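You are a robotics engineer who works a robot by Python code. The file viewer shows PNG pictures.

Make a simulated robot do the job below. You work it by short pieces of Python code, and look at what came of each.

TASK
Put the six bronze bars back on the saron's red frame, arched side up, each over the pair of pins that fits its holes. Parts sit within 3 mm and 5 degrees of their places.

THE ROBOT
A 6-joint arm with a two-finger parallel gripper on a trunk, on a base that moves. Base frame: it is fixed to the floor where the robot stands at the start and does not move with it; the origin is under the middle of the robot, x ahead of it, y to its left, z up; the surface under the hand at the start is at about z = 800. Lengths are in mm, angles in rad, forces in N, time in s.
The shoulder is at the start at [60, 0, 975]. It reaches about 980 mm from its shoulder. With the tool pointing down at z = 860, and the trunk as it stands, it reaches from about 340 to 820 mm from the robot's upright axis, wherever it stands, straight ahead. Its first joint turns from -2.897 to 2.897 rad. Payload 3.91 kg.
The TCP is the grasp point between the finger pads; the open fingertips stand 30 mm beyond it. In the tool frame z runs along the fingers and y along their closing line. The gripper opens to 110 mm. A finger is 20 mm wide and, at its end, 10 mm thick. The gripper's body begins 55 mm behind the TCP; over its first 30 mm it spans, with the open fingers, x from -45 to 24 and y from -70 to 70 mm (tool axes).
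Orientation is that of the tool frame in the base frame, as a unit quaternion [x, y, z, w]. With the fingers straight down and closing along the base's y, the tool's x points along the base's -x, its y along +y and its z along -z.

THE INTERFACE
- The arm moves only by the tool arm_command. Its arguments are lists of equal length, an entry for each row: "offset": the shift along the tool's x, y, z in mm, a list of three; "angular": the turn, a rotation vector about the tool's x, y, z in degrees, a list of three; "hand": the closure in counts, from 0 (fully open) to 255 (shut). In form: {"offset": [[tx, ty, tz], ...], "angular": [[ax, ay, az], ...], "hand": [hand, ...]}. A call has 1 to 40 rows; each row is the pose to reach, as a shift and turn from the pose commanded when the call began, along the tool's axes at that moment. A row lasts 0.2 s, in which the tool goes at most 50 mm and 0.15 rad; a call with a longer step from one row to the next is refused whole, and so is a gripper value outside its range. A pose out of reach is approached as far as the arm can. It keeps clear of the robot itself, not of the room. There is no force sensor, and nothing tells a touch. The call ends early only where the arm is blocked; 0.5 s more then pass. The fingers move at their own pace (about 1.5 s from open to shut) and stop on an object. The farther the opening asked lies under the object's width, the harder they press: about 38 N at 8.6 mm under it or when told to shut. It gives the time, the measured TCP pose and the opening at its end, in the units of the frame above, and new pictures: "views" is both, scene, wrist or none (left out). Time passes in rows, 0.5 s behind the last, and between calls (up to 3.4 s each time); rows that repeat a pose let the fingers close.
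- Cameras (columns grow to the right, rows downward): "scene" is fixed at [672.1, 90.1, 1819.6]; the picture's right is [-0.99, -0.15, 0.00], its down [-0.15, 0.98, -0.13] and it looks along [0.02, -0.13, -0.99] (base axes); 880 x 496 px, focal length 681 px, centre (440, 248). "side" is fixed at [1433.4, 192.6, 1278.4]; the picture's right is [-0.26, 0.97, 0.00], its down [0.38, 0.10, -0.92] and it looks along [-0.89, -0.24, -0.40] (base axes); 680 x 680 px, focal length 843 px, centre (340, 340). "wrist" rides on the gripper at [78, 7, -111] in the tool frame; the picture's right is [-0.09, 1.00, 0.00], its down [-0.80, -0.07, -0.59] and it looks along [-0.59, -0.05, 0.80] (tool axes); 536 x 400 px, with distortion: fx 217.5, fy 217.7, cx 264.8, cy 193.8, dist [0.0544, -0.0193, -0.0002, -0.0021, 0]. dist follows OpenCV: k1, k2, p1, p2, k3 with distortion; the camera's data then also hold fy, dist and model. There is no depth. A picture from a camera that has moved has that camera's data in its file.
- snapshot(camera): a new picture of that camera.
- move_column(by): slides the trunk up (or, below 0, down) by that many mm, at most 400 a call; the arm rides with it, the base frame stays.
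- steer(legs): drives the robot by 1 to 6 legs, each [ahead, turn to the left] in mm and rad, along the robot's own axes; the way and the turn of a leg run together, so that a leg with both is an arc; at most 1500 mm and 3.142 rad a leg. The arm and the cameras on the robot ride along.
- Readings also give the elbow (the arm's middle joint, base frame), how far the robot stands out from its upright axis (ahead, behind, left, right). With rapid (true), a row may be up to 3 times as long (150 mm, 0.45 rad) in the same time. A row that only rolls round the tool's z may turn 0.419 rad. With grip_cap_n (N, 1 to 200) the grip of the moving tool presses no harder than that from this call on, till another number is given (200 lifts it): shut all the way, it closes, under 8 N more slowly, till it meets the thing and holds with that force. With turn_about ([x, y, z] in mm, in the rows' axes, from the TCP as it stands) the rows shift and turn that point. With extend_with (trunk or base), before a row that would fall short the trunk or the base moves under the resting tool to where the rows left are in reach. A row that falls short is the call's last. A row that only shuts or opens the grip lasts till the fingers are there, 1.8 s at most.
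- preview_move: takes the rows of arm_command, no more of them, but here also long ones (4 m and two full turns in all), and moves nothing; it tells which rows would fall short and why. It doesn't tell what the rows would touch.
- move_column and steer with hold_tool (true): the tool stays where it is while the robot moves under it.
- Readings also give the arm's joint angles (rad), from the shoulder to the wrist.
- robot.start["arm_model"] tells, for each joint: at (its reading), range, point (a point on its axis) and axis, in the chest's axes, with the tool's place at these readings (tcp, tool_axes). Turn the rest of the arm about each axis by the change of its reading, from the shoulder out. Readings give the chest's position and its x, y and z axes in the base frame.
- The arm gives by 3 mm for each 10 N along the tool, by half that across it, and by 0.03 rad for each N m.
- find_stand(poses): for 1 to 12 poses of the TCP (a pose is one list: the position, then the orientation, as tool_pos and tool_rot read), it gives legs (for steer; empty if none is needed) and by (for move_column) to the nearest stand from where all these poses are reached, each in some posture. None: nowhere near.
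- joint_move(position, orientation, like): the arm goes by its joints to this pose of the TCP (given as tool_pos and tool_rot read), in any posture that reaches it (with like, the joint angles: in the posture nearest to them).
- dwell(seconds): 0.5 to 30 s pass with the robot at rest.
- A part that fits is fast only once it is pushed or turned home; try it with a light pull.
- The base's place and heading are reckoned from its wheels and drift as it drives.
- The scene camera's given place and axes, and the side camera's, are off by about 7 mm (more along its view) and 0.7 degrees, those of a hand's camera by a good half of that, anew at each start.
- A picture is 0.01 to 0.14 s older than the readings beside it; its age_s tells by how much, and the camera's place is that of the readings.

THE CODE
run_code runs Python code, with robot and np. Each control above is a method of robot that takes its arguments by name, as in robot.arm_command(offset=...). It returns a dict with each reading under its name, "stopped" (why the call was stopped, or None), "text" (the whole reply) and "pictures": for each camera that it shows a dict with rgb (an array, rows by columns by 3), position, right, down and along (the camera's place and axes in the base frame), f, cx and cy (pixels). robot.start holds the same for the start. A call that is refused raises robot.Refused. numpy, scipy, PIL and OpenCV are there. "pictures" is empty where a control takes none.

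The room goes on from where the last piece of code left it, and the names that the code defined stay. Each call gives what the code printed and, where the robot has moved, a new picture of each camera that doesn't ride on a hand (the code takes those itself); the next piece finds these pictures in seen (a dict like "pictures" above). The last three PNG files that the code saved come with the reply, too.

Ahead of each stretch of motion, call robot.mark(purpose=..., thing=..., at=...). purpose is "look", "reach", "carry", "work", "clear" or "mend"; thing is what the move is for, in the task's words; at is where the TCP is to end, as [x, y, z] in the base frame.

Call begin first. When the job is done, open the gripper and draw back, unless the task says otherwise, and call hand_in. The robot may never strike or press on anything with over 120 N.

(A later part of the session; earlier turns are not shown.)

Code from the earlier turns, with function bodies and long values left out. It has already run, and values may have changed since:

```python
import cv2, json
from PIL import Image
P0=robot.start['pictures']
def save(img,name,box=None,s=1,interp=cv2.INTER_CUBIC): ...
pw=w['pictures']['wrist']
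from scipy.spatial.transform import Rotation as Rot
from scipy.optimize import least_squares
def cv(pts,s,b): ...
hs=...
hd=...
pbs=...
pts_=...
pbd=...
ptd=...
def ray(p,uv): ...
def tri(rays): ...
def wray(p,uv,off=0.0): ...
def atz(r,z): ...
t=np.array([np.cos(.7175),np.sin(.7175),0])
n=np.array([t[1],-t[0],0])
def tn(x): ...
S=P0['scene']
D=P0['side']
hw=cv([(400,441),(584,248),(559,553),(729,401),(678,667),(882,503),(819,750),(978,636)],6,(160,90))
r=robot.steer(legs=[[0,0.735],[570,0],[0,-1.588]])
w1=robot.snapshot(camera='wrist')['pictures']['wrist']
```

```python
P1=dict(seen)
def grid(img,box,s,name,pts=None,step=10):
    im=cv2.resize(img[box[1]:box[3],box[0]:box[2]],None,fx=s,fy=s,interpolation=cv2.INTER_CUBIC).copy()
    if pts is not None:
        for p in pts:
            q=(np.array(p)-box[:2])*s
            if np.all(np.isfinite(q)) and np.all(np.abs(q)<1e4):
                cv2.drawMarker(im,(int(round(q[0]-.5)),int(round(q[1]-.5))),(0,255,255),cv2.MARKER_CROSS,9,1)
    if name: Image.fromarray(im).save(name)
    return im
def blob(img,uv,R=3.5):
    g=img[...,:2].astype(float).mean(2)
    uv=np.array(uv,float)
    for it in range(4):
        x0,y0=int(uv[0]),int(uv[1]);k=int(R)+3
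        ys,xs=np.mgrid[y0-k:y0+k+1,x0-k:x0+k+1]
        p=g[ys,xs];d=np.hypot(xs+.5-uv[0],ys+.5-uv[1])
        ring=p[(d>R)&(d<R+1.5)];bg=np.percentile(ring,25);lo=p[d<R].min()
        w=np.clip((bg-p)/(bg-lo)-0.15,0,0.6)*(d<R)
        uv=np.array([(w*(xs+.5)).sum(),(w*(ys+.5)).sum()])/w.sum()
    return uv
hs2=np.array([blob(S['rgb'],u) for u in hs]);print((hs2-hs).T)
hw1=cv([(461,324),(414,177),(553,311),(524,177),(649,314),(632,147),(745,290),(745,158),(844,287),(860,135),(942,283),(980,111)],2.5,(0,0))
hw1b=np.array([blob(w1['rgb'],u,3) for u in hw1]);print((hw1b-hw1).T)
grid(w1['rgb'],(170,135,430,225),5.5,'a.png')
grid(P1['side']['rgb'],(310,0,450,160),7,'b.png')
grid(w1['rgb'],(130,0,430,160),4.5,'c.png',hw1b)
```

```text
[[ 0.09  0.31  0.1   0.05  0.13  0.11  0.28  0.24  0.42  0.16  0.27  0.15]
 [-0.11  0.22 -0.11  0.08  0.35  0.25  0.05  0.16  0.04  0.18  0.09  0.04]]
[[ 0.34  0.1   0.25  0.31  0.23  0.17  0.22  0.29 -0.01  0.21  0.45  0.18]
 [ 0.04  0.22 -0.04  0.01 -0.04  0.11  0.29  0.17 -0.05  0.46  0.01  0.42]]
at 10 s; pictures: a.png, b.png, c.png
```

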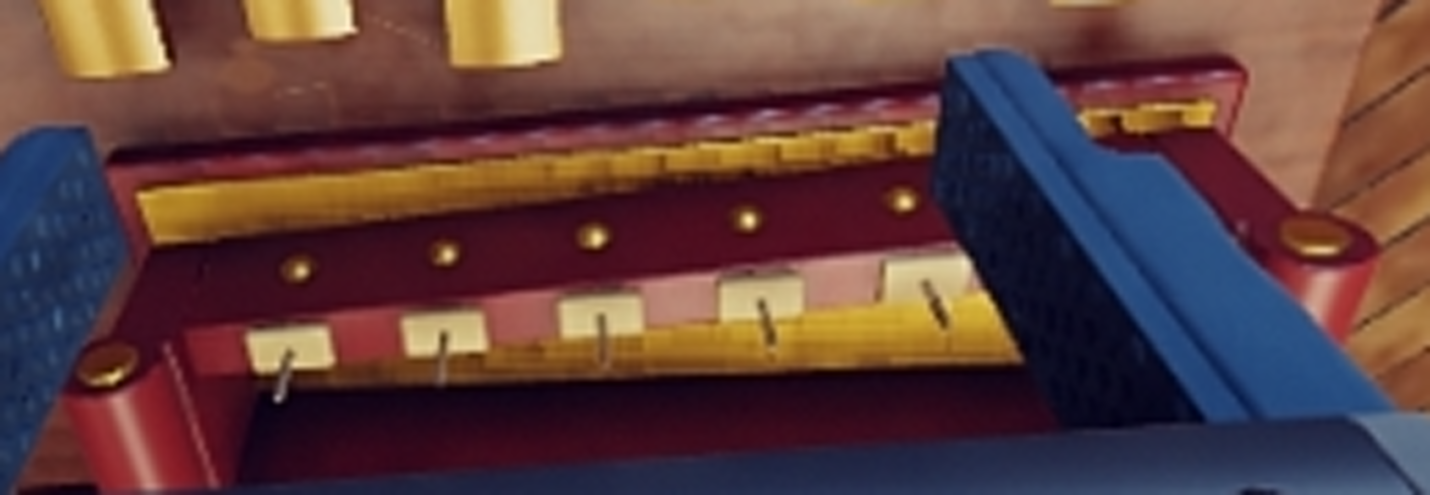

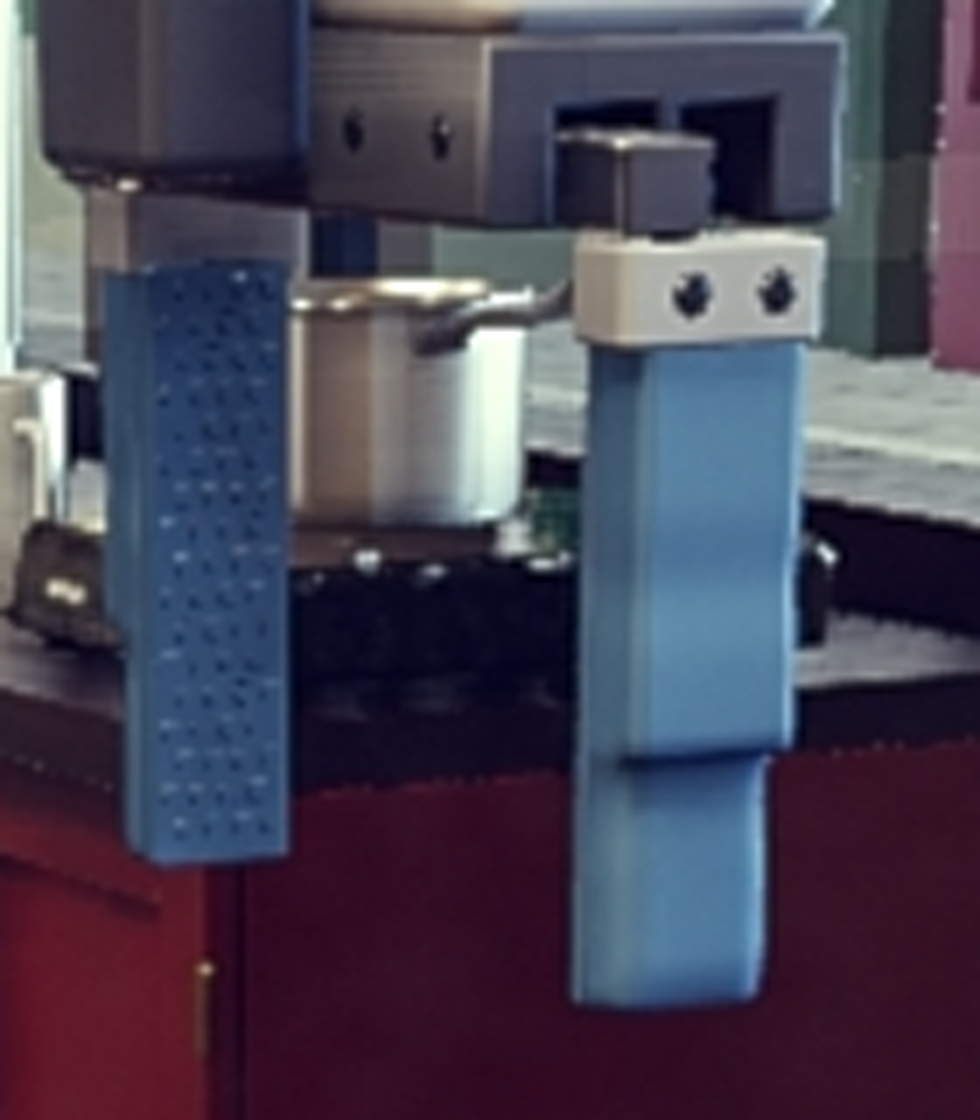

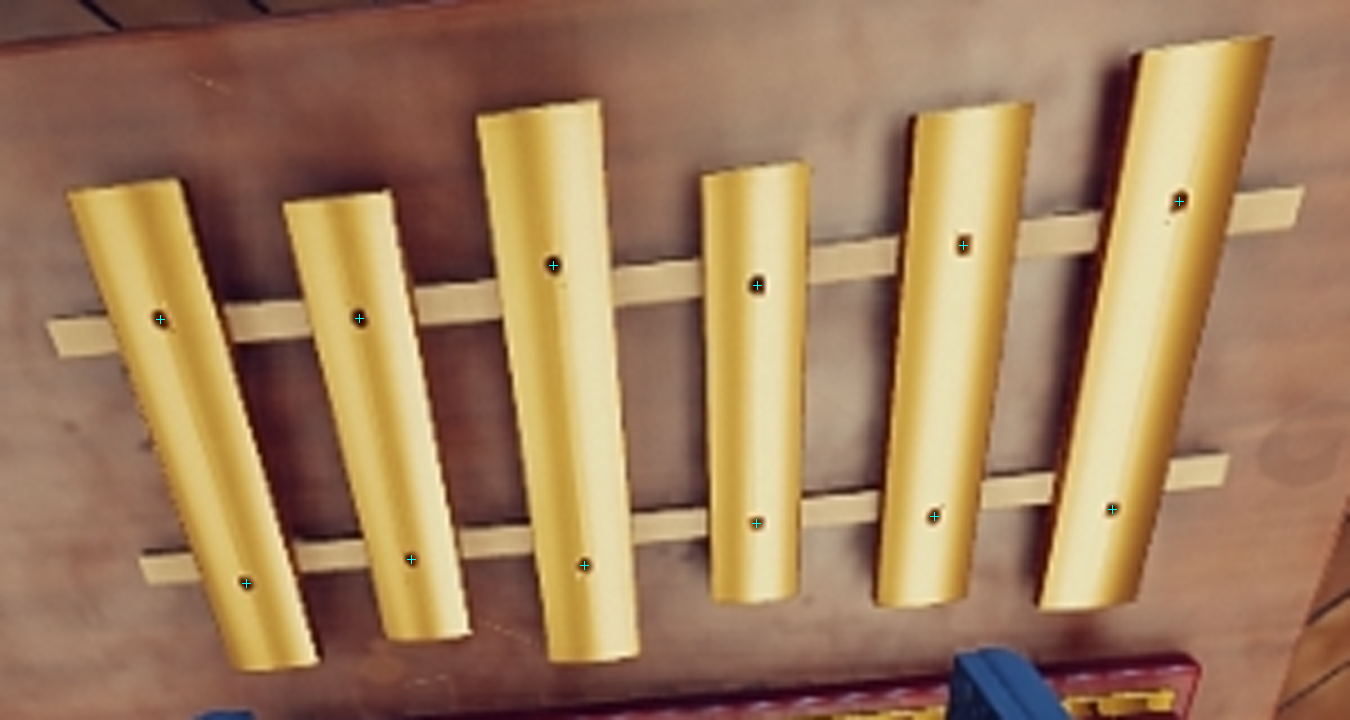

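```python
def camR(p):
    R=np.array([p['right'],p['down'],p['along']]).T
    U,_,Vt=np.linalg.svd(R);return U@Vt
for p,rr in((pw,robot.start),(w1,r)):
    Rt=Rot.from_quat(rr['tool_rot']).as_matrix()
    print(Rt.T@(p['position']-np.array(rr['tool_pos'])));print(np.array2string(Rt.T@camR(p),precision=4))
for i in range(3):
    q=robot.snapshot(camera='wrist');print(q['text'],q['pictures']['wrist']['position'])
print(r['tool_pos'],r['tool_rot'])
```

```text
[  76.5     7.48 -111.52]
[[-0.0884 -0.8006 -0.5926]
 [ 0.9961 -0.072  -0.0513]
 [-0.0016 -0.5948  0.8038]]
[  77.7     7.64 -110.24]
[[-0.0877 -0.7998 -0.5938]
 [ 0.9961 -0.0707 -0.0519]
 [-0.0005 -0.5961  0.8029]]
taken [ 658.6   87.2 1293.7]
taken [ 658.6   87.2 1293.7]
taken [ 658.6   87.2 1293.7]
[703.6, 23.5, 1183.4] [0.414, 0.91, -0.001, -0.001]
at 10 s; pictures: none, as the robot has not moved
```

```python
Mt=np.array([77.6,7.4,-110.9])
MR=camR(dict(right=np.array([-0.0881,0.9961,-0.001]),down=np.array([-0.8002,-0.0713,-0.5955]),along=np.array([-0.5932,-0.0516,0.8034])))
def toolpose(p,rr):
    R=camR(p)@MR.T
    return (np.array(rr['tool_pos'])+p['position']-R@Mt)/2,R
WK=dict(f=217.5,fy=217.7,cx=264.8,cy=193.8,dist=pw['dist'])
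def projc(Xc,p):
    x=Xc[...,0]/Xc[...,2];y=Xc[...,1]/Xc[...,2]
    if 'dist' in p:
        k1,k2,p1,p2,k3=p['dist'];r2=x*x+y*y;g=1+k1*r2+k2*r2*r2
        x,y=x*g+2*p1*x*y+p2*(r2+2*x*x),y*g+p1*(r2+2*y*y)+2*p2*x*y
        return np.stack([p['f']*x+p['cx']+.5,p['fy']*y+p['cy']+.5],-1)
    return np.stack([p['f']*x+p['cx'],p['f']*y+p['cy']],-1)
def rv(v): return Rot.from_rotvec(v).as_matrix()
names='ABCDEF';slot=dict(A=3,B=1,C=5,D=0,E=2,F=4)
# parameters: name -> (value, prior mean, prior sigma)
PAR={}
def addpar(k,v,s): v=np.array(v,float);PAR[k]=[v.copy(),v.copy(),np.ones_like(v)*np.array(s,float)]
addpar('scene',np.zeros(6),[12,12,12,.015,.015,.02]);addpar('side',np.zeros(6),[12,12,12,.015,.02,.015])
addpar('mount',np.zeros(6),[3,3,3,.006,.006,.006])
addpar('frame',[910,-141,.7175,906,30,64.5,94.5,5.4],[100,100,1,100,100,100,100,100])
addpar('barz',[825,-1.0],[100,100])
addpar('fing',[10,30],[.7,.7])
for i,b in enumerate(names):
    c=(atz(ray(S,hs[2*i]),830)+atz(ray(S,hs[2*i+1]),830))/2
    addpar('bar'+b,[c[0],c[1],.7175],[100,100,1])
VIEW={}
def addview(k,p,rr):
    T,R=toolpose(p,rr);VIEW[k]=dict(T=T,R=R,rgb=p['rgb'],w=rr['gripper_width']);addpar('v'+k,np.zeros(6),[.5,.5,.5,.001,.001,.001])
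def cur(): return {k:v[0] for k,v in PAR.items()}
def tpose(k,Q): d=Q['v'+k];return VIEW[k]['T']+d[:3],rv(d[3:])@VIEW[k]['R']
def cam(k,Q):
    if k in('scene','side'):
        p=P0[k];R=camR(p);d=Q[k];return p['position']+R@d[:3],R@rv(d[3:]),p
    T,R=tpose(k,Q);d=Q['mount'];return T+R@(Mt+MR@d[:3]),R@MR@rv(d[3:]),WK
def axes(a): return np.array([np.cos(a),np.sin(a),0]),np.array([np.sin(a),-np.cos(a),0])
ez=np.array([0,0,1.])
def pin(row,i,Q,h=0):
    x,y,a,z,ph,p,s0,ds=Q['frame'];tt,nn=axes(a)
    return np.array([x,y,z+h])+tt*p*(i-2.5)+nn*(s0+ds*i)/2*(1-2*row)
def point(pid,Q):
    k=pid[0]
    if k=='pb': return pin(pid[1],pid[2],Q)
    if k=='pt': return pin(pid[1],pid[2],Q,Q['frame'][4])
    if k=='h':
        x,y,a=Q['bar'+pid[1]];i=slot[pid[1]];tt,nn=axes(a);s=Q['frame'][6]+Q['frame'][7]*i
        return np.array([x,y,Q['barz'][0]+Q['barz'][1]*(i-2.5)])+nn*s/2*(1-2*pid[2])
    if k=='f':
        T,R=tpose(pid[1],Q);return T+R@np.array([pid[2]*Q['fing'][0],pid[3]*VIEW[pid[1]]['w']/2,Q['fing'][1]])
    if k=='x': return Q[pid[1]]
def proj(k,X,Q=None):
    o,R,p=cam(k,Q or cur());return projc((np.array(X)-o)@R,p)
OBS=[]
def solve(verbose=True):
    keys=list(PAR);sz=np.cumsum([0]+[len(PAR[k][0]) for k in keys])
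    m=np.concatenate([PAR[k][1] for k in keys]);sg=np.concatenate([PAR[k][2] for k in keys])
    def un(x): return {k:x[sz[i]:sz[i+1]] for i,k in enumerate(keys)}
    vs=sorted({o[0] for o in OBS});idx={v:[i for i,o in enumerate(OBS) if o[0]==v] for v in vs}
    UV=np.array([o[2] for o in OBS]);SG=np.array([o[3] for o in OBS])
    def res(x,raw=False):
        Q=un(x);pts={}
        E=np.zeros((len(OBS),2))
        for o in OBS:
            if o[1] not in pts: pts[o[1]]=point(o[1],Q)
        for v in vs: E[idx[v]]=proj(v,np.array([pts[OBS[i][1]] for i in idx[v]]),Q)-UV[idx[v]]
        if raw: return E
        return np.concatenate([(E/SG[:,None]).ravel(),(x-m)/sg])
    s=least_squares(res,np.concatenate([PAR[k][0] for k in keys]),x_scale=np.minimum(sg,1),loss='soft_l1',f_scale=2)
    Q=un(s.x);C=un(np.sqrt(np.diag(np.linalg.inv(s.jac.T@s.jac))))
    for k in keys: PAR[k][0]=Q[k].copy()
    E=res(s.x,True)
    if verbose:
        for k in keys: print(k,np.array2string(Q[k],precision=3),'+-',np.array2string(C[k],precision=3))
        for v in vs: print(v,'rms',np.sqrt((E[idx[v]]**2).mean()).round(2))
        for o,e in zip(OBS,E):
            if np.abs(e).max()>2.5*o[3]: print('out',o[0],o[1],e)
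    return E
addview('1',w1,r)
for j in range(12):
    pid=('h',names[j//2],j%2)
    OBS+=[('scene',pid,hs2[j],.25),('side',pid,hd[j]+.15,.4),('1',pid,hw1b[j],.25)]
    OBS+=[('scene',('pb',j//6,j%6),pbs[j]+.15,.6),('side',('pb',j//6,j%6),pbd[j]+.12,.5),('side',('pt',j//6,j%6),ptd[j]+.12,.4)]
    if j<6: OBS+=[('scene',('pt',0,j),pts_[j]+.15,.6)]
for i,(b_,t_) in enumerate(zip(cv([(290,352),(445,335),(602,317),(762,301),(926,284)],5.5,(170,135)),cv([(278,402),(441,386),(606,368),(773,351),(946,329)],5.5,(170,135)))):
    OBS+=[('1',('pb',1,i),b_,.4),('1',('pt',1,i),t_,.5)]
for (sx,sy),u in zip([(1,-1),(-1,-1),(1,1),(-1,1)],cv([(385,113),(414,200),(1010,63),(997,160)],4,(90,130))):
    OBS.append(('1',('f','1',sx,sy),u,.7))
for (sx,sy),u in zip([(1,-1),(-1,-1),(-1,1)],cv([(290,856),(158,866),(574,1000)],7,(310,0))):
    OBS.append(('side',('f','1',sx,sy),u,.8))
E=solve()
```

```text
scene [-2.187 -0.417 16.917  0.001  0.004 -0.014] +- [4.095 4.537 3.427 0.005 0.004 0.004]
side [-1.234 -3.69  11.911 -0.    -0.001  0.005] +- [2.829 1.632 4.131 0.001 0.003 0.002]
mount [-0.377  1.464  0.066  0.005  0.003 -0.001] +- [0.647 0.668 0.853 0.003 0.003 0.003]
frame [ 905.725 -138.607    0.723  910.684   29.905   62.971   92.367    5.413] +- [1.633 1.402 0.004 1.83  0.248 0.349 0.53  0.065]
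barz [833.055  -0.84 ] +- [2.174 0.079]
fing [ 9.536 29.994] +- [0.241 0.682]
barA [ 582.945 -110.571    0.721] +- [1.498 1.113 0.005]
barB [643.535 -57.202   0.719] +- [1.278 0.893 0.005]
barC [703.84   -3.821   0.721] +- [1.201 0.78  0.005]
barD [764.489  49.458   0.722] +- [1.247 0.801 0.005]
barE [825.126 102.692   0.723] +- [1.439 0.966 0.005]
barF [885.554 155.992   0.722] +- [1.715 1.213 0.005]
v1 [ 0.015  0.011  0.025  0.    -0.    -0.   ] +- [0.499 0.499 0.5   0.001 0.001 0.001]
1 rms 0.21
scene rms 0.26
side rms 0.32
at 10 s; pictures: none, as the robot has not moved
```

```python
def uray(k,uv,Q=None):
    o,R,p=cam(k,Q or cur())
    if 'dist' in p:
        K=np.array([[p['f'],0,p['cx']+.5],[0,p['fy'],p['cy']+.5],[0,0,1]])
        nn=cv2.undistortPointsIter(np.array([[uv]],float),K,p['dist'],None,None,(3,50,1e-9))[0,0]
    else: nn=(np.array(uv)-[p['cx'],p['cy']])/p['f']
    d=R@np.array([nn[0],nn[1],1]);return o,d/np.linalg.norm(d)
sc=dict(A=[(920,114),(1011,62),(1263,457),(1178,514)],B=[(770,233),(857,181),(1083,540),(1001,595)],C=[(577,297),(669,240),(944,686),(851,744)],
 D=[(444,444),(527,393),(738,741),(654,796)],E=[(258,529),(350,475),(582,864),(494,924)],F=[(75,614),(170,557),(426,993),(331,1054)])
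sd=dict(A=[(84,213),(86,241),(583,101),(582,127)],B=[(187,307),(190,340),(664,191),(662,223)],C=[(222,458),(224,486),(838,293),(837,318)],
 D=[(408,570),(411,607),(913,418),(911,455)],E=[(507,760),(510,798),(1110,560),(1107,594)],F=[(631,995),(633,1032),(1342,727),(1340,757)])
Q=cur()
for b in names:
    c=(point(('h',b,0),Q)+point(('h',b,1),Q))/2;tt,nn=axes(Q['bar'+b][2])
    L=lambda x:np.array([(x-c)@tt,(x-c)@nn,x[2]])
    u=cv(sc[b],3.5,(210,130));v=cv(sd[b],3.2,(180,350))
    a0=tri([uray('scene',u[0]),uray('side',v[0])])[0];a1=tri([uray('scene',u[3]),uray('side',v[2])])[0]
    b0=tri([(a0,ez),uray('side',v[1])])[0];b1=tri([(a1,ez),uray('side',v[3])])[0]
    z=(a0[2]+a1[2])/2
    print(b,'top',c[2].round(1),'edge',a0[2].round(1),a1[2].round(1),'bot',b0[2].round(1),b1[2].round(1),[L(atz(uray('scene',x),z))[:2].round(1).tolist() for x in u])
# rack strip end
a0=tri([uray('scene',cv((208,991),3.5,(210,130))),uray('side',cv((1277,898),3.2,(180,350)))]);print(a0, tri([(a0[0],ez),uray('side',cv((1275,930),3.2,(180,350)))]))
tt,nn=axes(Q['frame'][2]);fc=np.array([*Q['frame'][:2],0])
def FL(x): return np.array([(x-fc)@tt,(x-fc)@nn,x[2]])
for u,v in [((1285,305),(108,365)),]: pass
for us,uw in [((1290,305),(105,365)),((285,960),(1315,236)),((1150,443),(297,269)),((620,791),(903,201))]:
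    x,e=tri([uray('scene',cv(us,3.5,(90,0))),uray('1',cv(uw,5.5,(170,135)))]);print('boss',FL(x),e)
for us,ud in [((1205,305),(415,217)),((1090,120),(50,287)),((1118,170),(152,270))]:
    x,e=tri([uray('scene',cv(us,3.5,(90,0))),uray('side',cv(ud,4,(0,320)))]);print('rail end',FL(x),e)
for u in [(1095,85),(1250,335),(150,600),(335,935),(45,635),(1335,275)]: print(FL(atz(uray('scene',cv(u,3.5,(90,0))),930)))
print([FL(pin(1,i,Q)) for i in (0,5)])
```

```text
A top 832.6 edge 828.1 826.4 bot 816.8 815.5 [[20.9, 99.0], [-23.6, 98.0], [-22.7, -97.8], [19.9, -99.2]]
B top 834.3 edge 829.9 828.6 bot 817.5 815.8 [[20.7, 88.4], [-21.8, 88.3], [-21.7, -87.6], [18.9, -89.1]]
C top 831.0 edge 826.8 826.0 bot 817.0 816.6 [[22.2, 108.2], [-22.8, 108.8], [-22.3, -107.8], [22.2, -107.8]]
D top 835.2 edge 829.5 830.1 bot 817.0 817.0 [[19.4, 83.6], [-20.5, 83.9], [-20.1, -82.8], [20.2, -83.7]]
E top 833.5 edge 829.1 827.8 bot 817.2 816.4 [[21.1, 93.6], [-22.0, 93.0], [-21.7, -91.7], [20.4, -93.3]]
F top 831.8 edge 827.3 826.0 bot 816.5 816.7 [[21.7, 103.1], [-22.8, 102.9], [-23.0, -102.3], [21.2, -102.8]]
(array([889.  , 233.08, 815.89]), [np.float64(0.25109025162380216), np.float64(0.2510902516237876)]) (array([889.03, 233.48, 806.27]), [np.float64(0.3977346967219778), np.float64(0.3977346967220828)])
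boss [-224.61  -57.02  925.21] [np.float64(1.0858558097658992), np.float64(1.0858558097660709)]
boss [224.96 -74.67 923.94] [np.float64(0.0750160089195751), np.float64(0.07501600891959179)]
boss [-158.03  -59.14  869.21] [np.float64(0.5050587170522816), np.float64(0.5050587170521351)]
boss [ 95.07 -69.81 869.27] [np.float64(0.3585812450137666), np.float64(0.3585812450137215)]
rail end [-200.17  -32.51  903.84] [np.float64(0.059285460230099916), np.float64(0.05928546022997928)]
rail end [-201.44   56.08  903.78] [np.float64(0.2695787352253435), np.float64(0.26957873522528486)]
rail end [-200.     32.43  903.72] [np.float64(0.41214471783648704), np.float64(0.4121447178366123)]
[-205.36   56.41  930.  ]
[-203.37  -59.97  930.  ]
[200.72  68.48 930.  ]
[203.17 -77.89 930.  ]
[240.3   77.24 930.  ]
[-243.53  -56.8   930.  ]
[array([-157.43,  -46.18,  910.68]), array([157.43, -59.72, 910.68])]
at 10 s; pictures: none, as the robot has not moved
```

```python
def Rdown(a):
    tt,nn=axes(a);return np.array([-nn,tt,-ez]).T
print(Rot.from_matrix(Rdown(.7185)).as_quat(), np.linalg.det(Rdown(.7)))
CMD=dict(T=VIEW['1']['T'].copy(),R=Rdown(np.pi/2-0.8525),h=0)
print(CMD, Rot.from_matrix(CMD['R'].T@VIEW['1']['R']).as_rotvec()*1000)
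def cnt(w): return int(round(np.clip((110-w)/110*255,0,255)))
from scipy.interpolate import PchipInterpolator
LOG=[]
def send(Ts,Rs,hs_,**kw):
    off=[(CMD['R'].T@(T-CMD['T'])).tolist() for T in Ts]
    ang=[np.degrees(Rot.from_matrix(CMD['R'].T@R).as_rotvec()).tolist() for R in Rs]
    rr=robot.arm_command(offset=off,angular=ang,hand=[int(h) for h in hs_],**kw)
    CMD.update(T=np.array(Ts[-1],float),R=Rs[-1],h=int(hs_[-1]))
    LOG.append((CMD['T'].copy(),CMD['R'].copy(),rr['tool_pos'],rr['tool_rot'],rr['gripper_width']))
    print('t',rr['clock'],'stopped',rr['stopped'],'pos',rr['tool_pos'],'err',np.array(rr['tool_pos'])-CMD['T'],'roterr mrad',(Rot.from_quat(rr['tool_rot'])*Rot.from_matrix(CMD['R']).inv()).as_rotvec()*1000,'w',rr['gripper_width'],'chest',rr['chest position'])
    return rr
def path(wps,R1=None,h1=None,vmax=42,acc=14,rad=35,hspan=(0,.8),rspan=(0,1),vend=0):
    """rows along a polyline with rounded corners, speed ramped"""
    P=[CMD['T']]+[np.array(w,float) for w in wps];pts=[P[0]]
    for i in range(1,len(P)-1):
        a,b=P[i-1]-P[i],P[i+1]-P[i];la,lb=np.linalg.norm(a),np.linalg.norm(b)
        ra=min(rad,la*(1 if i==1 else .5)*.95);rb=min(rad,lb*(1 if i==len(P)-2 else .5)*.95)
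        for s in np.linspace(0,1,15): pts.append(P[i]+a/la*ra*(1-s)**2+b/lb*rb*s**2)
    pts.append(P[-1]);pts=np.array(pts)
    L=np.r_[0,np.cumsum(np.linalg.norm(np.diff(pts,axis=0),axis=1))]
    N=1
    while True:
        k=np.arange(N)+.5;v=np.minimum(vmax,np.minimum(acc*k,acc*(N-k)+vend))
        if v.sum()>=L[-1]: break
        N+=1
    s=np.cumsum(v)/v.sum()
    Ts=np.array([np.interp(s*L[-1],L,pts[:,j]) for j in range(3)]).T
    R1=CMD['R'] if R1 is None else R1;dv=Rot.from_matrix(CMD['R'].T@R1).as_rotvec()
    Rs=[CMD['R']@rv(dv*np.clip((x-rspan[0])/(rspan[1]-rspan[0]),0,1)) for x in s]
    h1=CMD['h'] if h1 is None else h1
    H=[round(CMD['h']+(h1-CMD['h'])*np.clip((x-hspan[0])/(hspan[1]-hspan[0]),0,1)) for x in s]
    return list(Ts),Rs,H
Q=cur();x,y,a=Q['barD']
robot.mark(purpose='reach',thing='shortest bronze bar',at=[x,y,848])
r=send(*path([[x,y,990],[x,y,915]],Rdown(a),cnt(62),rad=60),views='wrist')
addview('2',r['pictures']['wrist'],r)
Q=cur()
grid(VIEW['2']['rgb'],(0,0,536,260),2.7,'c.png',[proj('2',point(('h',b,k),Q)) for b in names for k in (0,1)]+[proj('2',pin(1,i,Q,h)) for i in range(6) for h in (0,30)])
```

```text
[0.41 0.91 0.   0.  ] 1.0
{'T': array([ 703.67,   23.57, 1183.1 ]), 'R': array([[-0.66,  0.75, -0.  ],
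       [ 0.75,  0.66, -0.  ],
       [-0.  ,  0.  , -1.  ]]), 'h': 0} [3.21 0.29 1.05]
t 12.6 stopped None pos [764.2, 49.8, 914.6] err [-0.29  0.34 -0.4 ] roterr mrad [ 2.47  5.47 -6.9 ] w 62.8 chest [442.3, 389.0, 975.8]
at 13 s; pictures: scene, side, c.png
```

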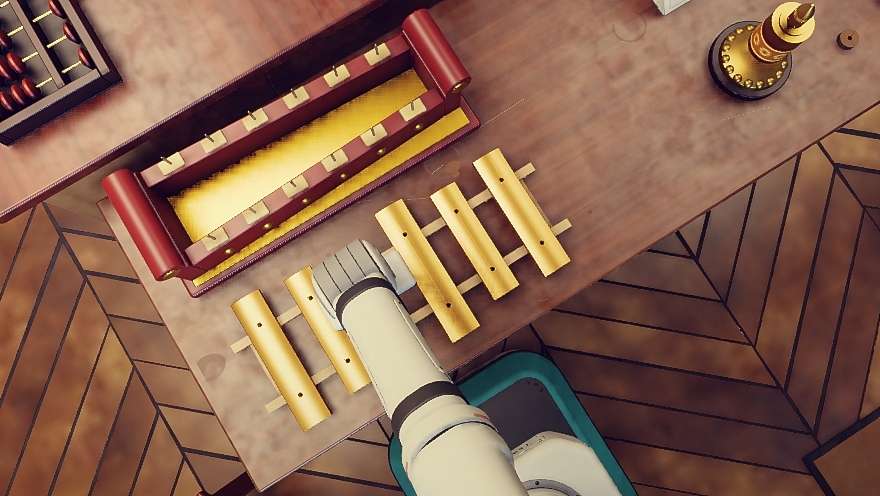

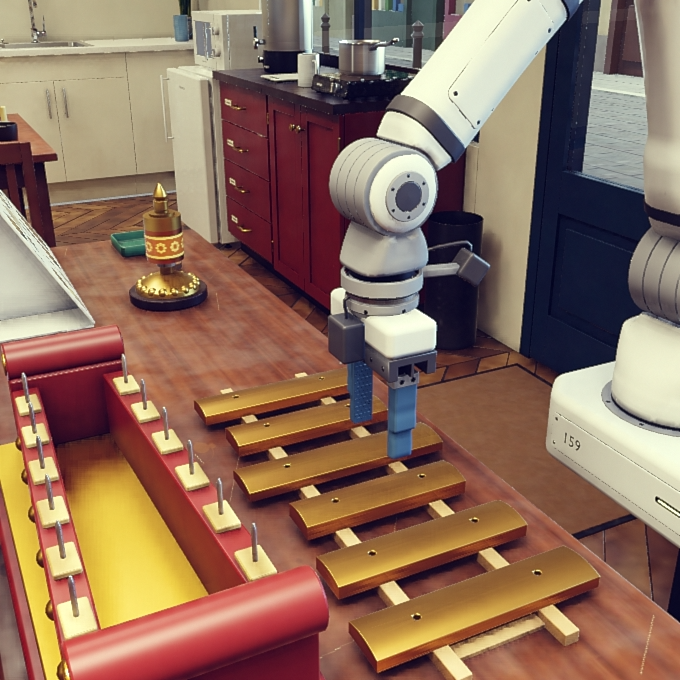

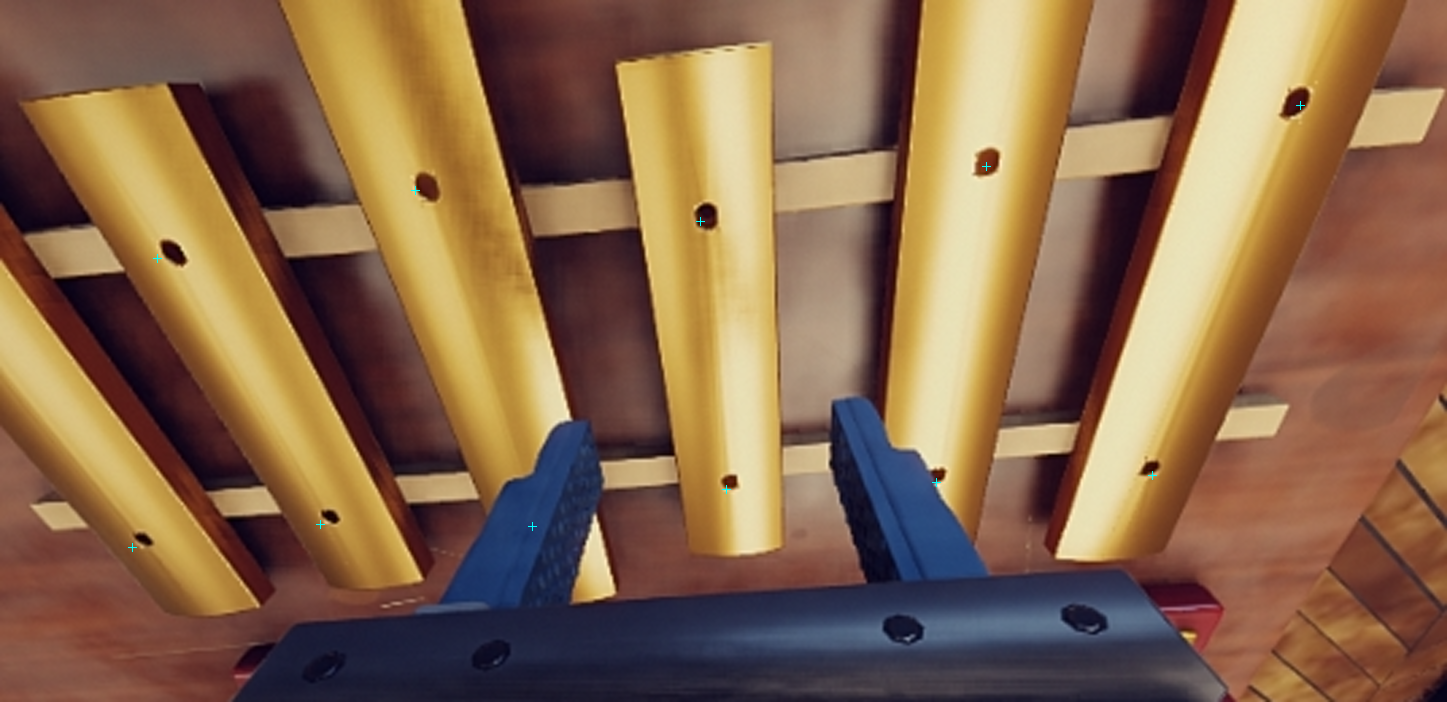

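```python
def holefit(img,uv,R=8):
    """half-level contour of the dark hole, ellipse centre"""
    s=6;x0,y0=int(uv[0])-R-2,int(uv[1])-R-2
    if x0<0 or y0<0: return None
    g=img[y0:y0+2*R+5,x0:x0+2*R+5,1].astype(np.float32)
    g=cv2.resize(g,None,fx=s,fy=s,interpolation=cv2.INTER_CUBIC)
    c=(np.array(uv)-[x0,y0])*s-.5
    from scipy.ndimage import map_coordinates
    for it in range(3):
        pts=[]
        for a in np.linspace(0,2*np.pi,36,endpoint=False):
            rr=np.arange(0,R*s);d=np.array([np.cos(a),np.sin(a)])
            v=map_coordinates(g,[c[1]+rr*d[1],c[0]+rr*d[0]],order=1,mode='nearest')
            gr=np.gradient(v);k=np.argmax(gr);pts.append(c+rr[k]*d)
        pts=np.array(pts,np.float32);e=cv2.fitEllipse(pts)
        for _ in range(2):
            th=np.radians(e[2]);Rm=np.array([[np.cos(th),np.sin(th)],[-np.sin(th),np.cos(th)]])
            q=(pts-e[0])@Rm.T/(np.array(e[1])/2);er=np.abs(np.linalg.norm(q,axis=1)-1)
            e=cv2.fitEllipse(pts[er<=np.percentile(er,80)])
        c=np.array(e[0])
    return (c+.5)/s+[x0,y0],np.array(e[1])/s
pk={('A',0):(143,540),('B',0):(330,517),('B',1):(173,253),('C',1):(427,186),('D',0):(730,482),('D',1):(706,216),('E',1):(987,162),('F',0):(1150,468),('F',1):(1296,102)}
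U=[]
for (b,k),u in pk.items():
    c,ax=holefit(VIEW['2']['rgb'],np.array(u)/2.7,8 if k else 6);print(b,k,c-np.array(u)/2.7,ax);U.append(c)
    OBS.append(('2',('h',b,k),c,.3))
grid(VIEW['2']['rgb'],(170,130,370,230),7,'a.png')
P2=dict(seen)
grid(P2['side']['rgb'],(320,330,450,470),7,'b.png',[proj('side',point(('f','2',sx,sy),cur())) for sx in(1,-1) for sy in (1,-1)])
E=solve()
Q=cur()
grid(VIEW['2']['rgb'],(0,0,536,260),2.7,'c.png',[proj('2',point(('h',b,k),Q)) for b in names for k in (0,1)]+[proj('2',point(('f','2',sx,sy),cur())) for sx in(1,-1) for sy in (1,-1)])
```

```text
A 0 [ 0.36 -0.24] [3.71 7.01]
B 0 [ 0.21 -0.27] [4.02 7.35]
B 1 [ 0.09 -0.12] [ 6.29 12.04]
C 1 [0.15 0.6 ] [ 7.64 11.66]
D 0 [ 0.02 -0.08] [5.29 5.88]
D 1 [0.19 0.1 ] [8.47 9.52]
E 1 [0.16 0.11] [ 8.21 11.34]
F 0 [-0.01  0.05] [4.35 7.78]
F 1 [0.02 0.1 ] [ 7.57 12.86]
scene [-2.301 -0.707  8.994  0.001  0.004 -0.014] +- [4.067 4.542 2.366 0.005 0.004 0.003]
side [-1.623 -0.514  2.02  -0.001 -0.     0.005] +- [2.593 1.191 2.3   0.001 0.003 0.002]
mount [-0.417  1.868 -1.28   0.006  0.003 -0.001] +- [0.513 0.579 0.775 0.002 0.002 0.003]
frame [ 908.568 -140.523    0.722  906.389   30.334   63.814   93.621    5.484] +- [0.974 0.99  0.003 1.058 0.205 0.206 0.314 0.054]
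barz [827.636  -0.838] +- [1.134 0.071]
fing [ 9.586 30.083] +- [0.241 0.684]
barA [ 581.415 -111.903    0.72 ] +- [0.932 0.895 0.005]
barB [642.821 -57.833   0.719] +- [0.748 0.704 0.005]
barC [704.134  -3.842   0.719] +- [0.642 0.579 0.004]
barD [765.489  50.208   0.72 ] +- [0.617 0.534 0.004]
barE [826.964 104.176   0.722] +- [0.735 0.618 0.005]
barF [888.237 158.161   0.72 ] +- [0.927 0.776 0.004]
v1 [ 0.153  0.356 -0.38   0.001 -0.    -0.   ] +- [0.441 0.45  0.519 0.001 0.001 0.001]
v2 [-0.155 -0.349  0.398 -0.     0.     0.   ] +- [0.441 0.449 0.526 0.001 0.001 0.001]
1 rms 0.33
2 rms 0.1
scene rms 0.26
side rms 0.34
at 13 s; pictures: a.png, b.png, c.png
```

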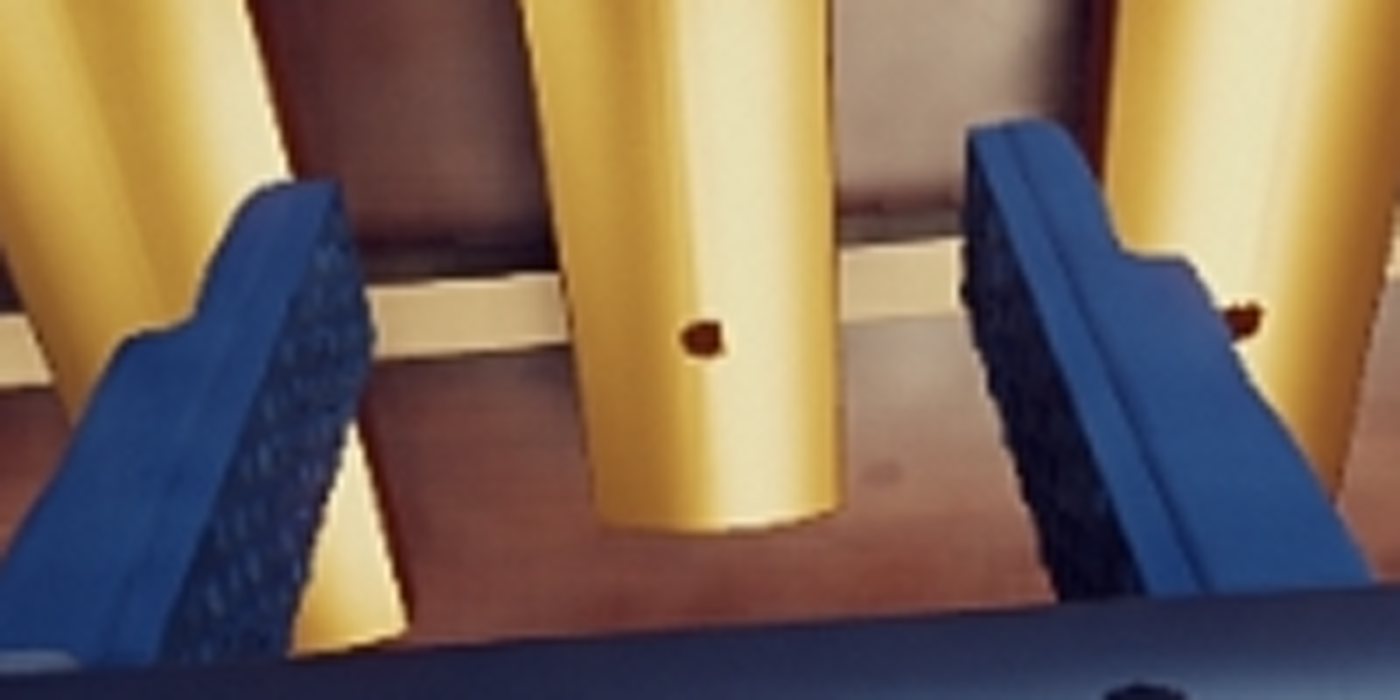

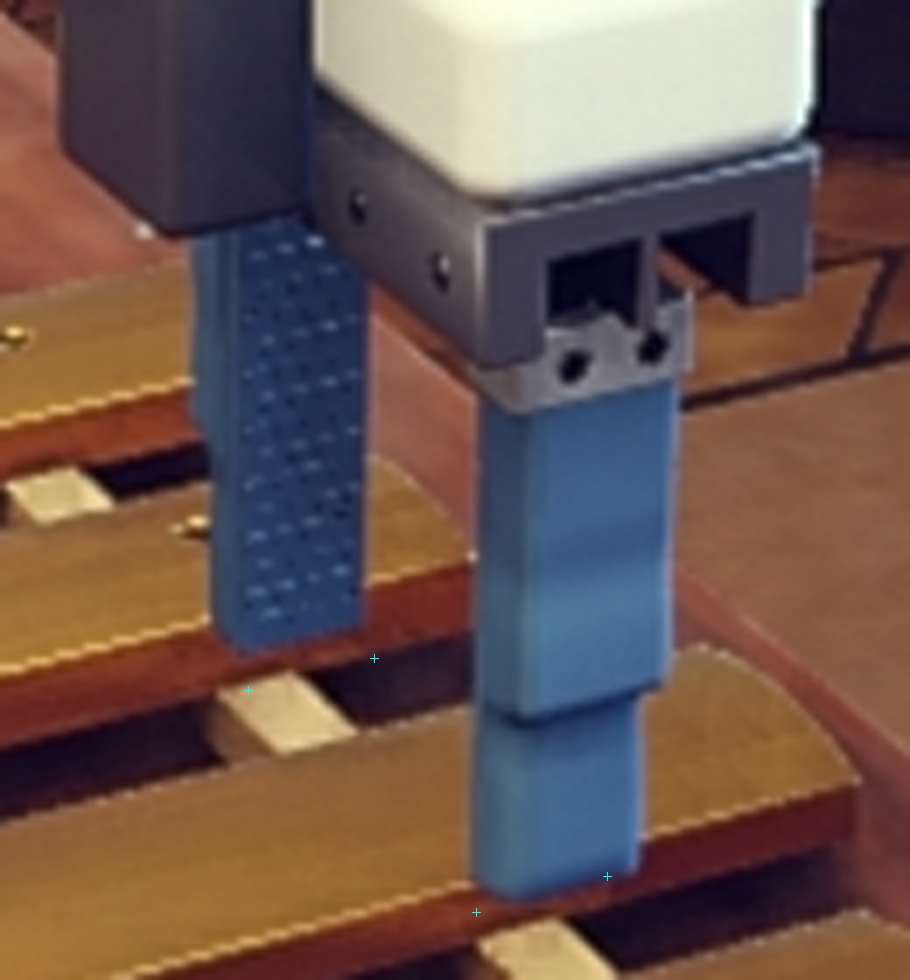

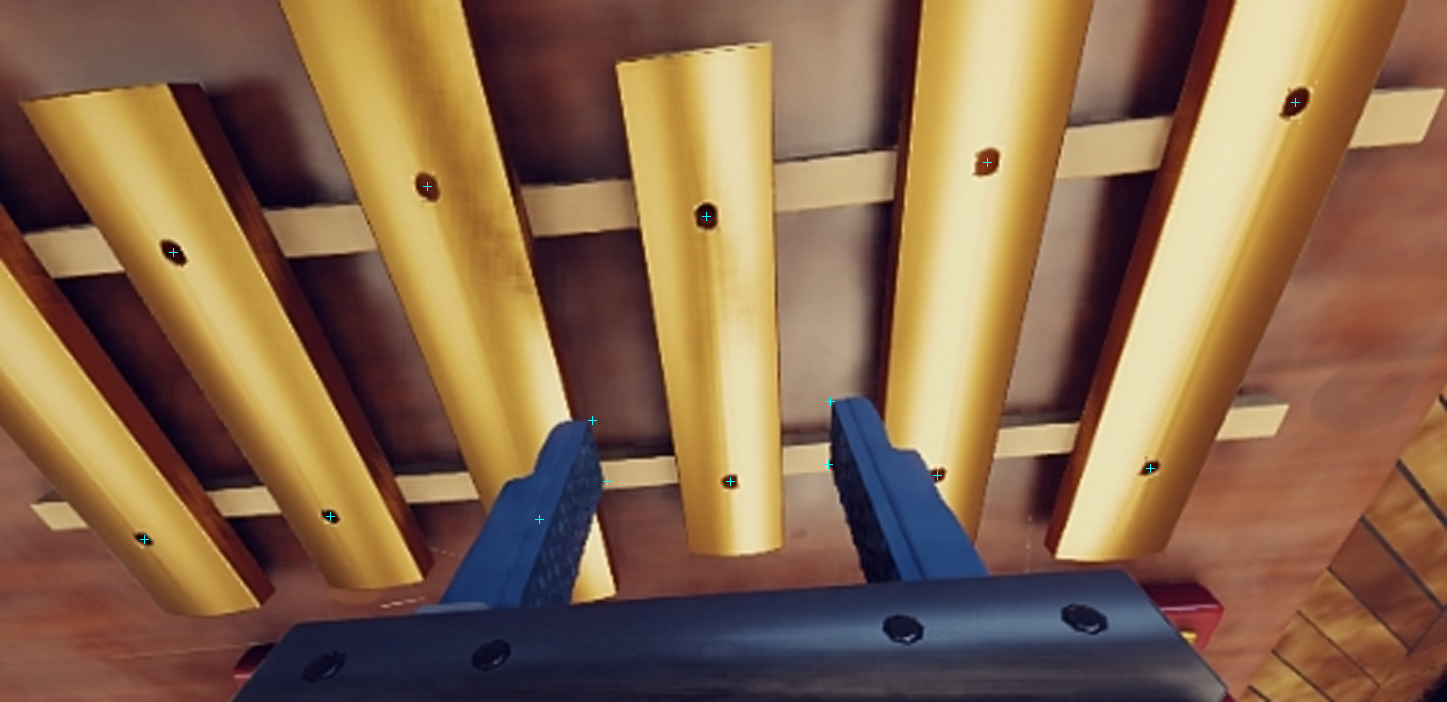

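```python
PAR['fing']=[np.array([9.6,30,0.]),np.array([10,30,0.]),np.array([.7,.5,.7])]
_point0=point
def point(pid,Q):
    if pid[0]=='f':
        T,R=tpose(pid[1],Q);return T+R@np.array([pid[2]*Q['fing'][0],pid[3]*(VIEW[pid[1]]['w']/2+Q['fing'][2]),Q['fing'][1]])
    return _point0(pid,Q)
for (sx,sy),u in zip([(1,-1),(-1,-1),(1,1),(-1,1)],cv([(337,181),(376,340),(967,128),(962,292)],7,(170,130))):
    OBS.append(('2',('f','2',sx,sy),u,.6))
for (sx,sy),u in zip([(1,-1),(-1,-1)],cv([(367,630),(238,657)],7,(320,330))):
    OBS.append(('side',('f','2',sx,sy),u,.6))
E=solve();Q=cur()
for o,e in zip(OBS,E):
    if o[1][0]=='f': print(o[0],o[1],e)
DIM={}
for b in names:
    c=(point(('h',b,0),Q)+point(('h',b,1),Q))/2;tt,nn=axes(Q['bar'+b][2])
    L=lambda x:np.array([(x-c)@tt,(x-c)@nn,x[2]])
    u=cv(sc[b],3.5,(210,130))+.15;v=cv(sd[b],3.2,(180,350))+.15
    a0=tri([uray('scene',u[0]),uray('side',v[0])])[0];a1=tri([uray('scene',u[3]),uray('side',v[2])])[0]
    b0=tri([(a0,ez),uray('side',v[1])])[0];b1=tri([(a1,ez),uray('side',v[3])])[0]
    z=(a0[2]+a1[2])/2
    print(b,'top',c[2].round(1),'edge',a0[2].round(1),a1[2].round(1),'bot',b0[2].round(1),b1[2].round(1),[L(atz(uray('scene',x),z))[:2].round(1).tolist() for x in u])
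a0=tri([uray('scene',cv((208,991),3.5,(210,130))),uray('side',cv((1277,898),3.2,(180,350)))]);print(a0[0], tri([(a0[0],ez),uray('side',cv((1275,930),3.2,(180,350)))])[0])
# hole diameter
o,R_,p=cam('2',Q);X=point(('h','D',1),Q);print('hole dia',8.47*((X-o)@R_)[2]/217.5)
grid(S['rgb'],(190,225,250,265),16,'a.png');grid(D['rgb'],(225,510,285,590),12,'b.png',[proj('side',pin(1,5,Q,h)+axes(.72)[1]*d) for h in (0,15,30) for d in (-2,2)])
```

```text
scene [-2.922 -0.206  6.612  0.001  0.005 -0.014] +- [4.051 4.543 2.297 0.005 0.004 0.003]
side [-1.156 -0.802  0.528 -0.    -0.001  0.005] +- [2.395 1.049 2.126 0.001 0.003 0.002]
mount [-0.242  1.953 -2.53   0.005  0.003 -0.002] +- [0.404 0.458 0.675 0.002 0.002 0.002]
frame [ 908.891 -140.527    0.723  906.824   30.37    63.943   93.809    5.489] +- [0.872 0.898 0.003 0.827 0.201 0.195 0.298 0.054]
barz [827.996  -0.839] +- [0.878 0.071]
fing [ 9.686 30.072  0.951] +- [0.166 0.496 0.213]
barA [ 580.987 -112.051    0.721] +- [0.85  0.824 0.005]
barB [642.53  -57.819   0.719] +- [0.674 0.647 0.004]
barC [703.963  -3.682   0.72 ] +- [0.566 0.541 0.004]
barD [765.434  50.496   0.721] +- [0.529 0.515 0.004]
barE [826.999 104.582   0.722] +- [0.63  0.609 0.004]
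barF [888.355 158.676   0.721] +- [0.8   0.766 0.004]
v1 [ 0.07   0.44  -0.029  0.001 -0.    -0.   ] +- [0.435 0.458 0.484 0.001 0.001 0.001]
v2 [-0.074 -0.436  0.039 -0.     0.     0.   ] +- [0.434 0.458 0.486 0.001 0.001 0.001]
1 rms 0.21
2 rms 0.15
scene rms 0.26
side rms 0.32
1 ('f', '1', 1, -1) [-0.07 -0.29]
1 ('f', '1', -1, -1) [0.28 0.46]
1 ('f', '1', 1, 1) [-0.33 -0.14]
1 ('f', '1', -1, 1) [-0.35 -0.33]
side ('f', '1', 1, -1) [-0.13 -0.41]
side ('f', '1', -1, -1) [ 0.02 -0.26]
side ('f', '1', -1, 1) [0.18 0.6 ]
2 ('f', '2', 1, -1) [ 0.29 -0.27]
2 ('f', '2', -1, -1) [ 0.09 -0.26]
2 ('f', '2', 1, 1) [0.17 0.19]
2 ('f', '2', -1, 1) [0.03 0.38]
side ('f', '2', 1, -1) [-0.41 -0.61]
side ('f', '2', -1, -1) [0.14 0.03]
A top 827.6 edge 822.6 820.9 bot 811.2 809.8 [[21.1, 100.3], [-24.1, 99.3], [-23.2, -99.7], [20.1, -101.1]]
B top 829.3 edge 824.4 823.2 bot 811.9 810.2 [[20.9, 89.6], [-22.2, 89.4], [-22.1, -89.3], [19.1, -90.7]]
C top 825.9 edge 821.4 820.6 bot 811.4 811.0 [[22.5, 109.5], [-23.3, 110.1], [-22.9, -109.9], [22.4, -110.0]]
D top 830.1 edge 824.1 824.8 bot 811.5 811.4 [[19.7, 84.6], [-20.7, 85.0], [-20.6, -84.3], [20.3, -85.3]]
E top 828.4 edge 823.7 822.4 bot 811.6 810.9 [[21.5, 94.8], [-22.4, 94.2], [-22.2, -93.3], [20.7, -95.1]]
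F top 826.7 edge 821.9 820.6 bot 810.9 811.2 [[22.1, 104.4], [-23.1, 104.3], [-23.5, -104.1], [21.4, -104.7]]
[891.88 236.95 810.63] [891.91 237.35 800.85]
hole dia 6.9710750861949045
at 13 s; pictures: a.png, b.png
```

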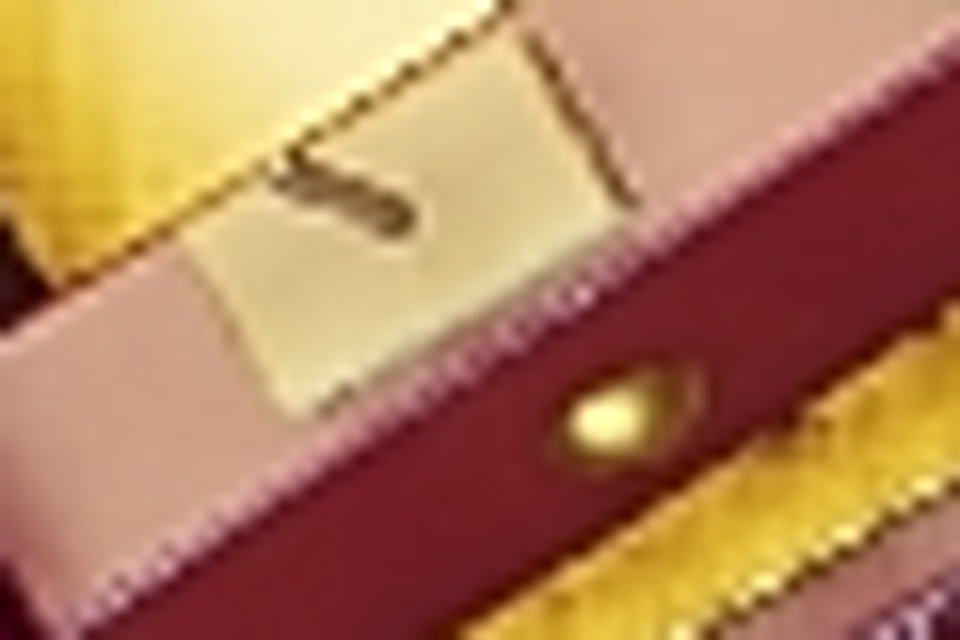

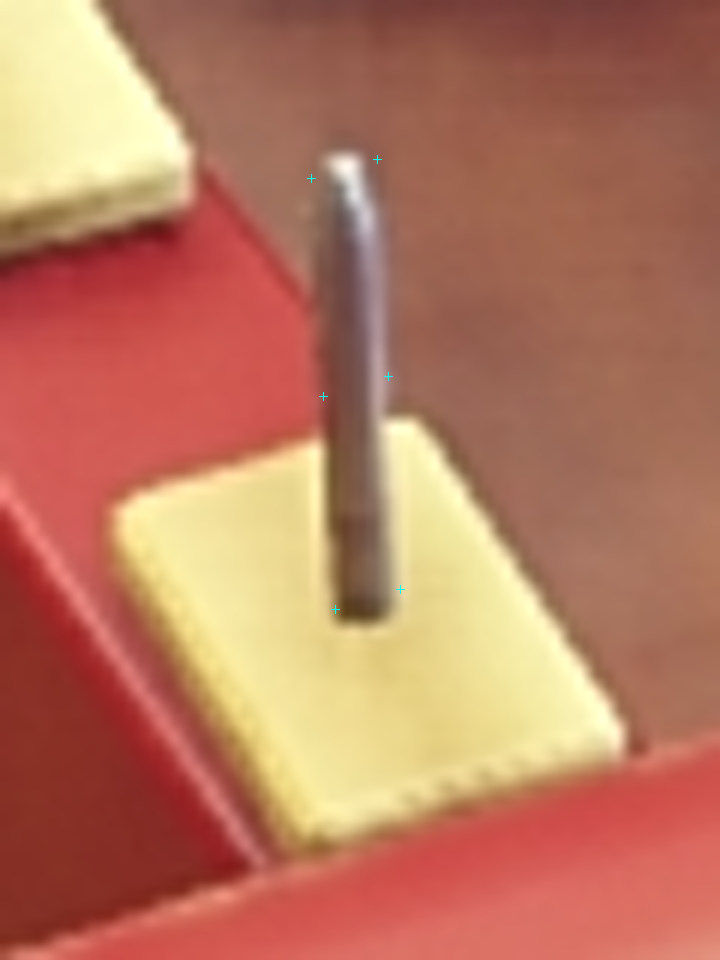

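```python
x,y,a=Q['barD']
robot.mark(purpose='reach',thing='shortest bronze bar',at=[x,y,837])
Ts,Rs,H=path([[x,y,890],[x,y,837]],Rdown(a),acc=10,rspan=(0,.4))
Ts+= [Ts[-1]]*2;Rs+=[Rs[-1]]*2;H+=[H[-1],255]
r=send(Ts,Rs,H,views='wrist')
addview('3',r['pictures']['wrist'],r);Q=cur()
grid(VIEW['3']['rgb'],(0,0,536,260),2.7,'c.png',[proj('3',point(('h',b,k),Q)) for b in names for k in (0,1)])
```

```text
t 15.5 stopped None pos [764.3, 49.6, 836.2] err [-1.13 -0.9  -0.8 ] roterr mrad [ 2.47  5.47 -5.49] w 41.7 chest [442.3, 388.9, 975.7]
at 16 s; pictures: scene, side, c.png
```

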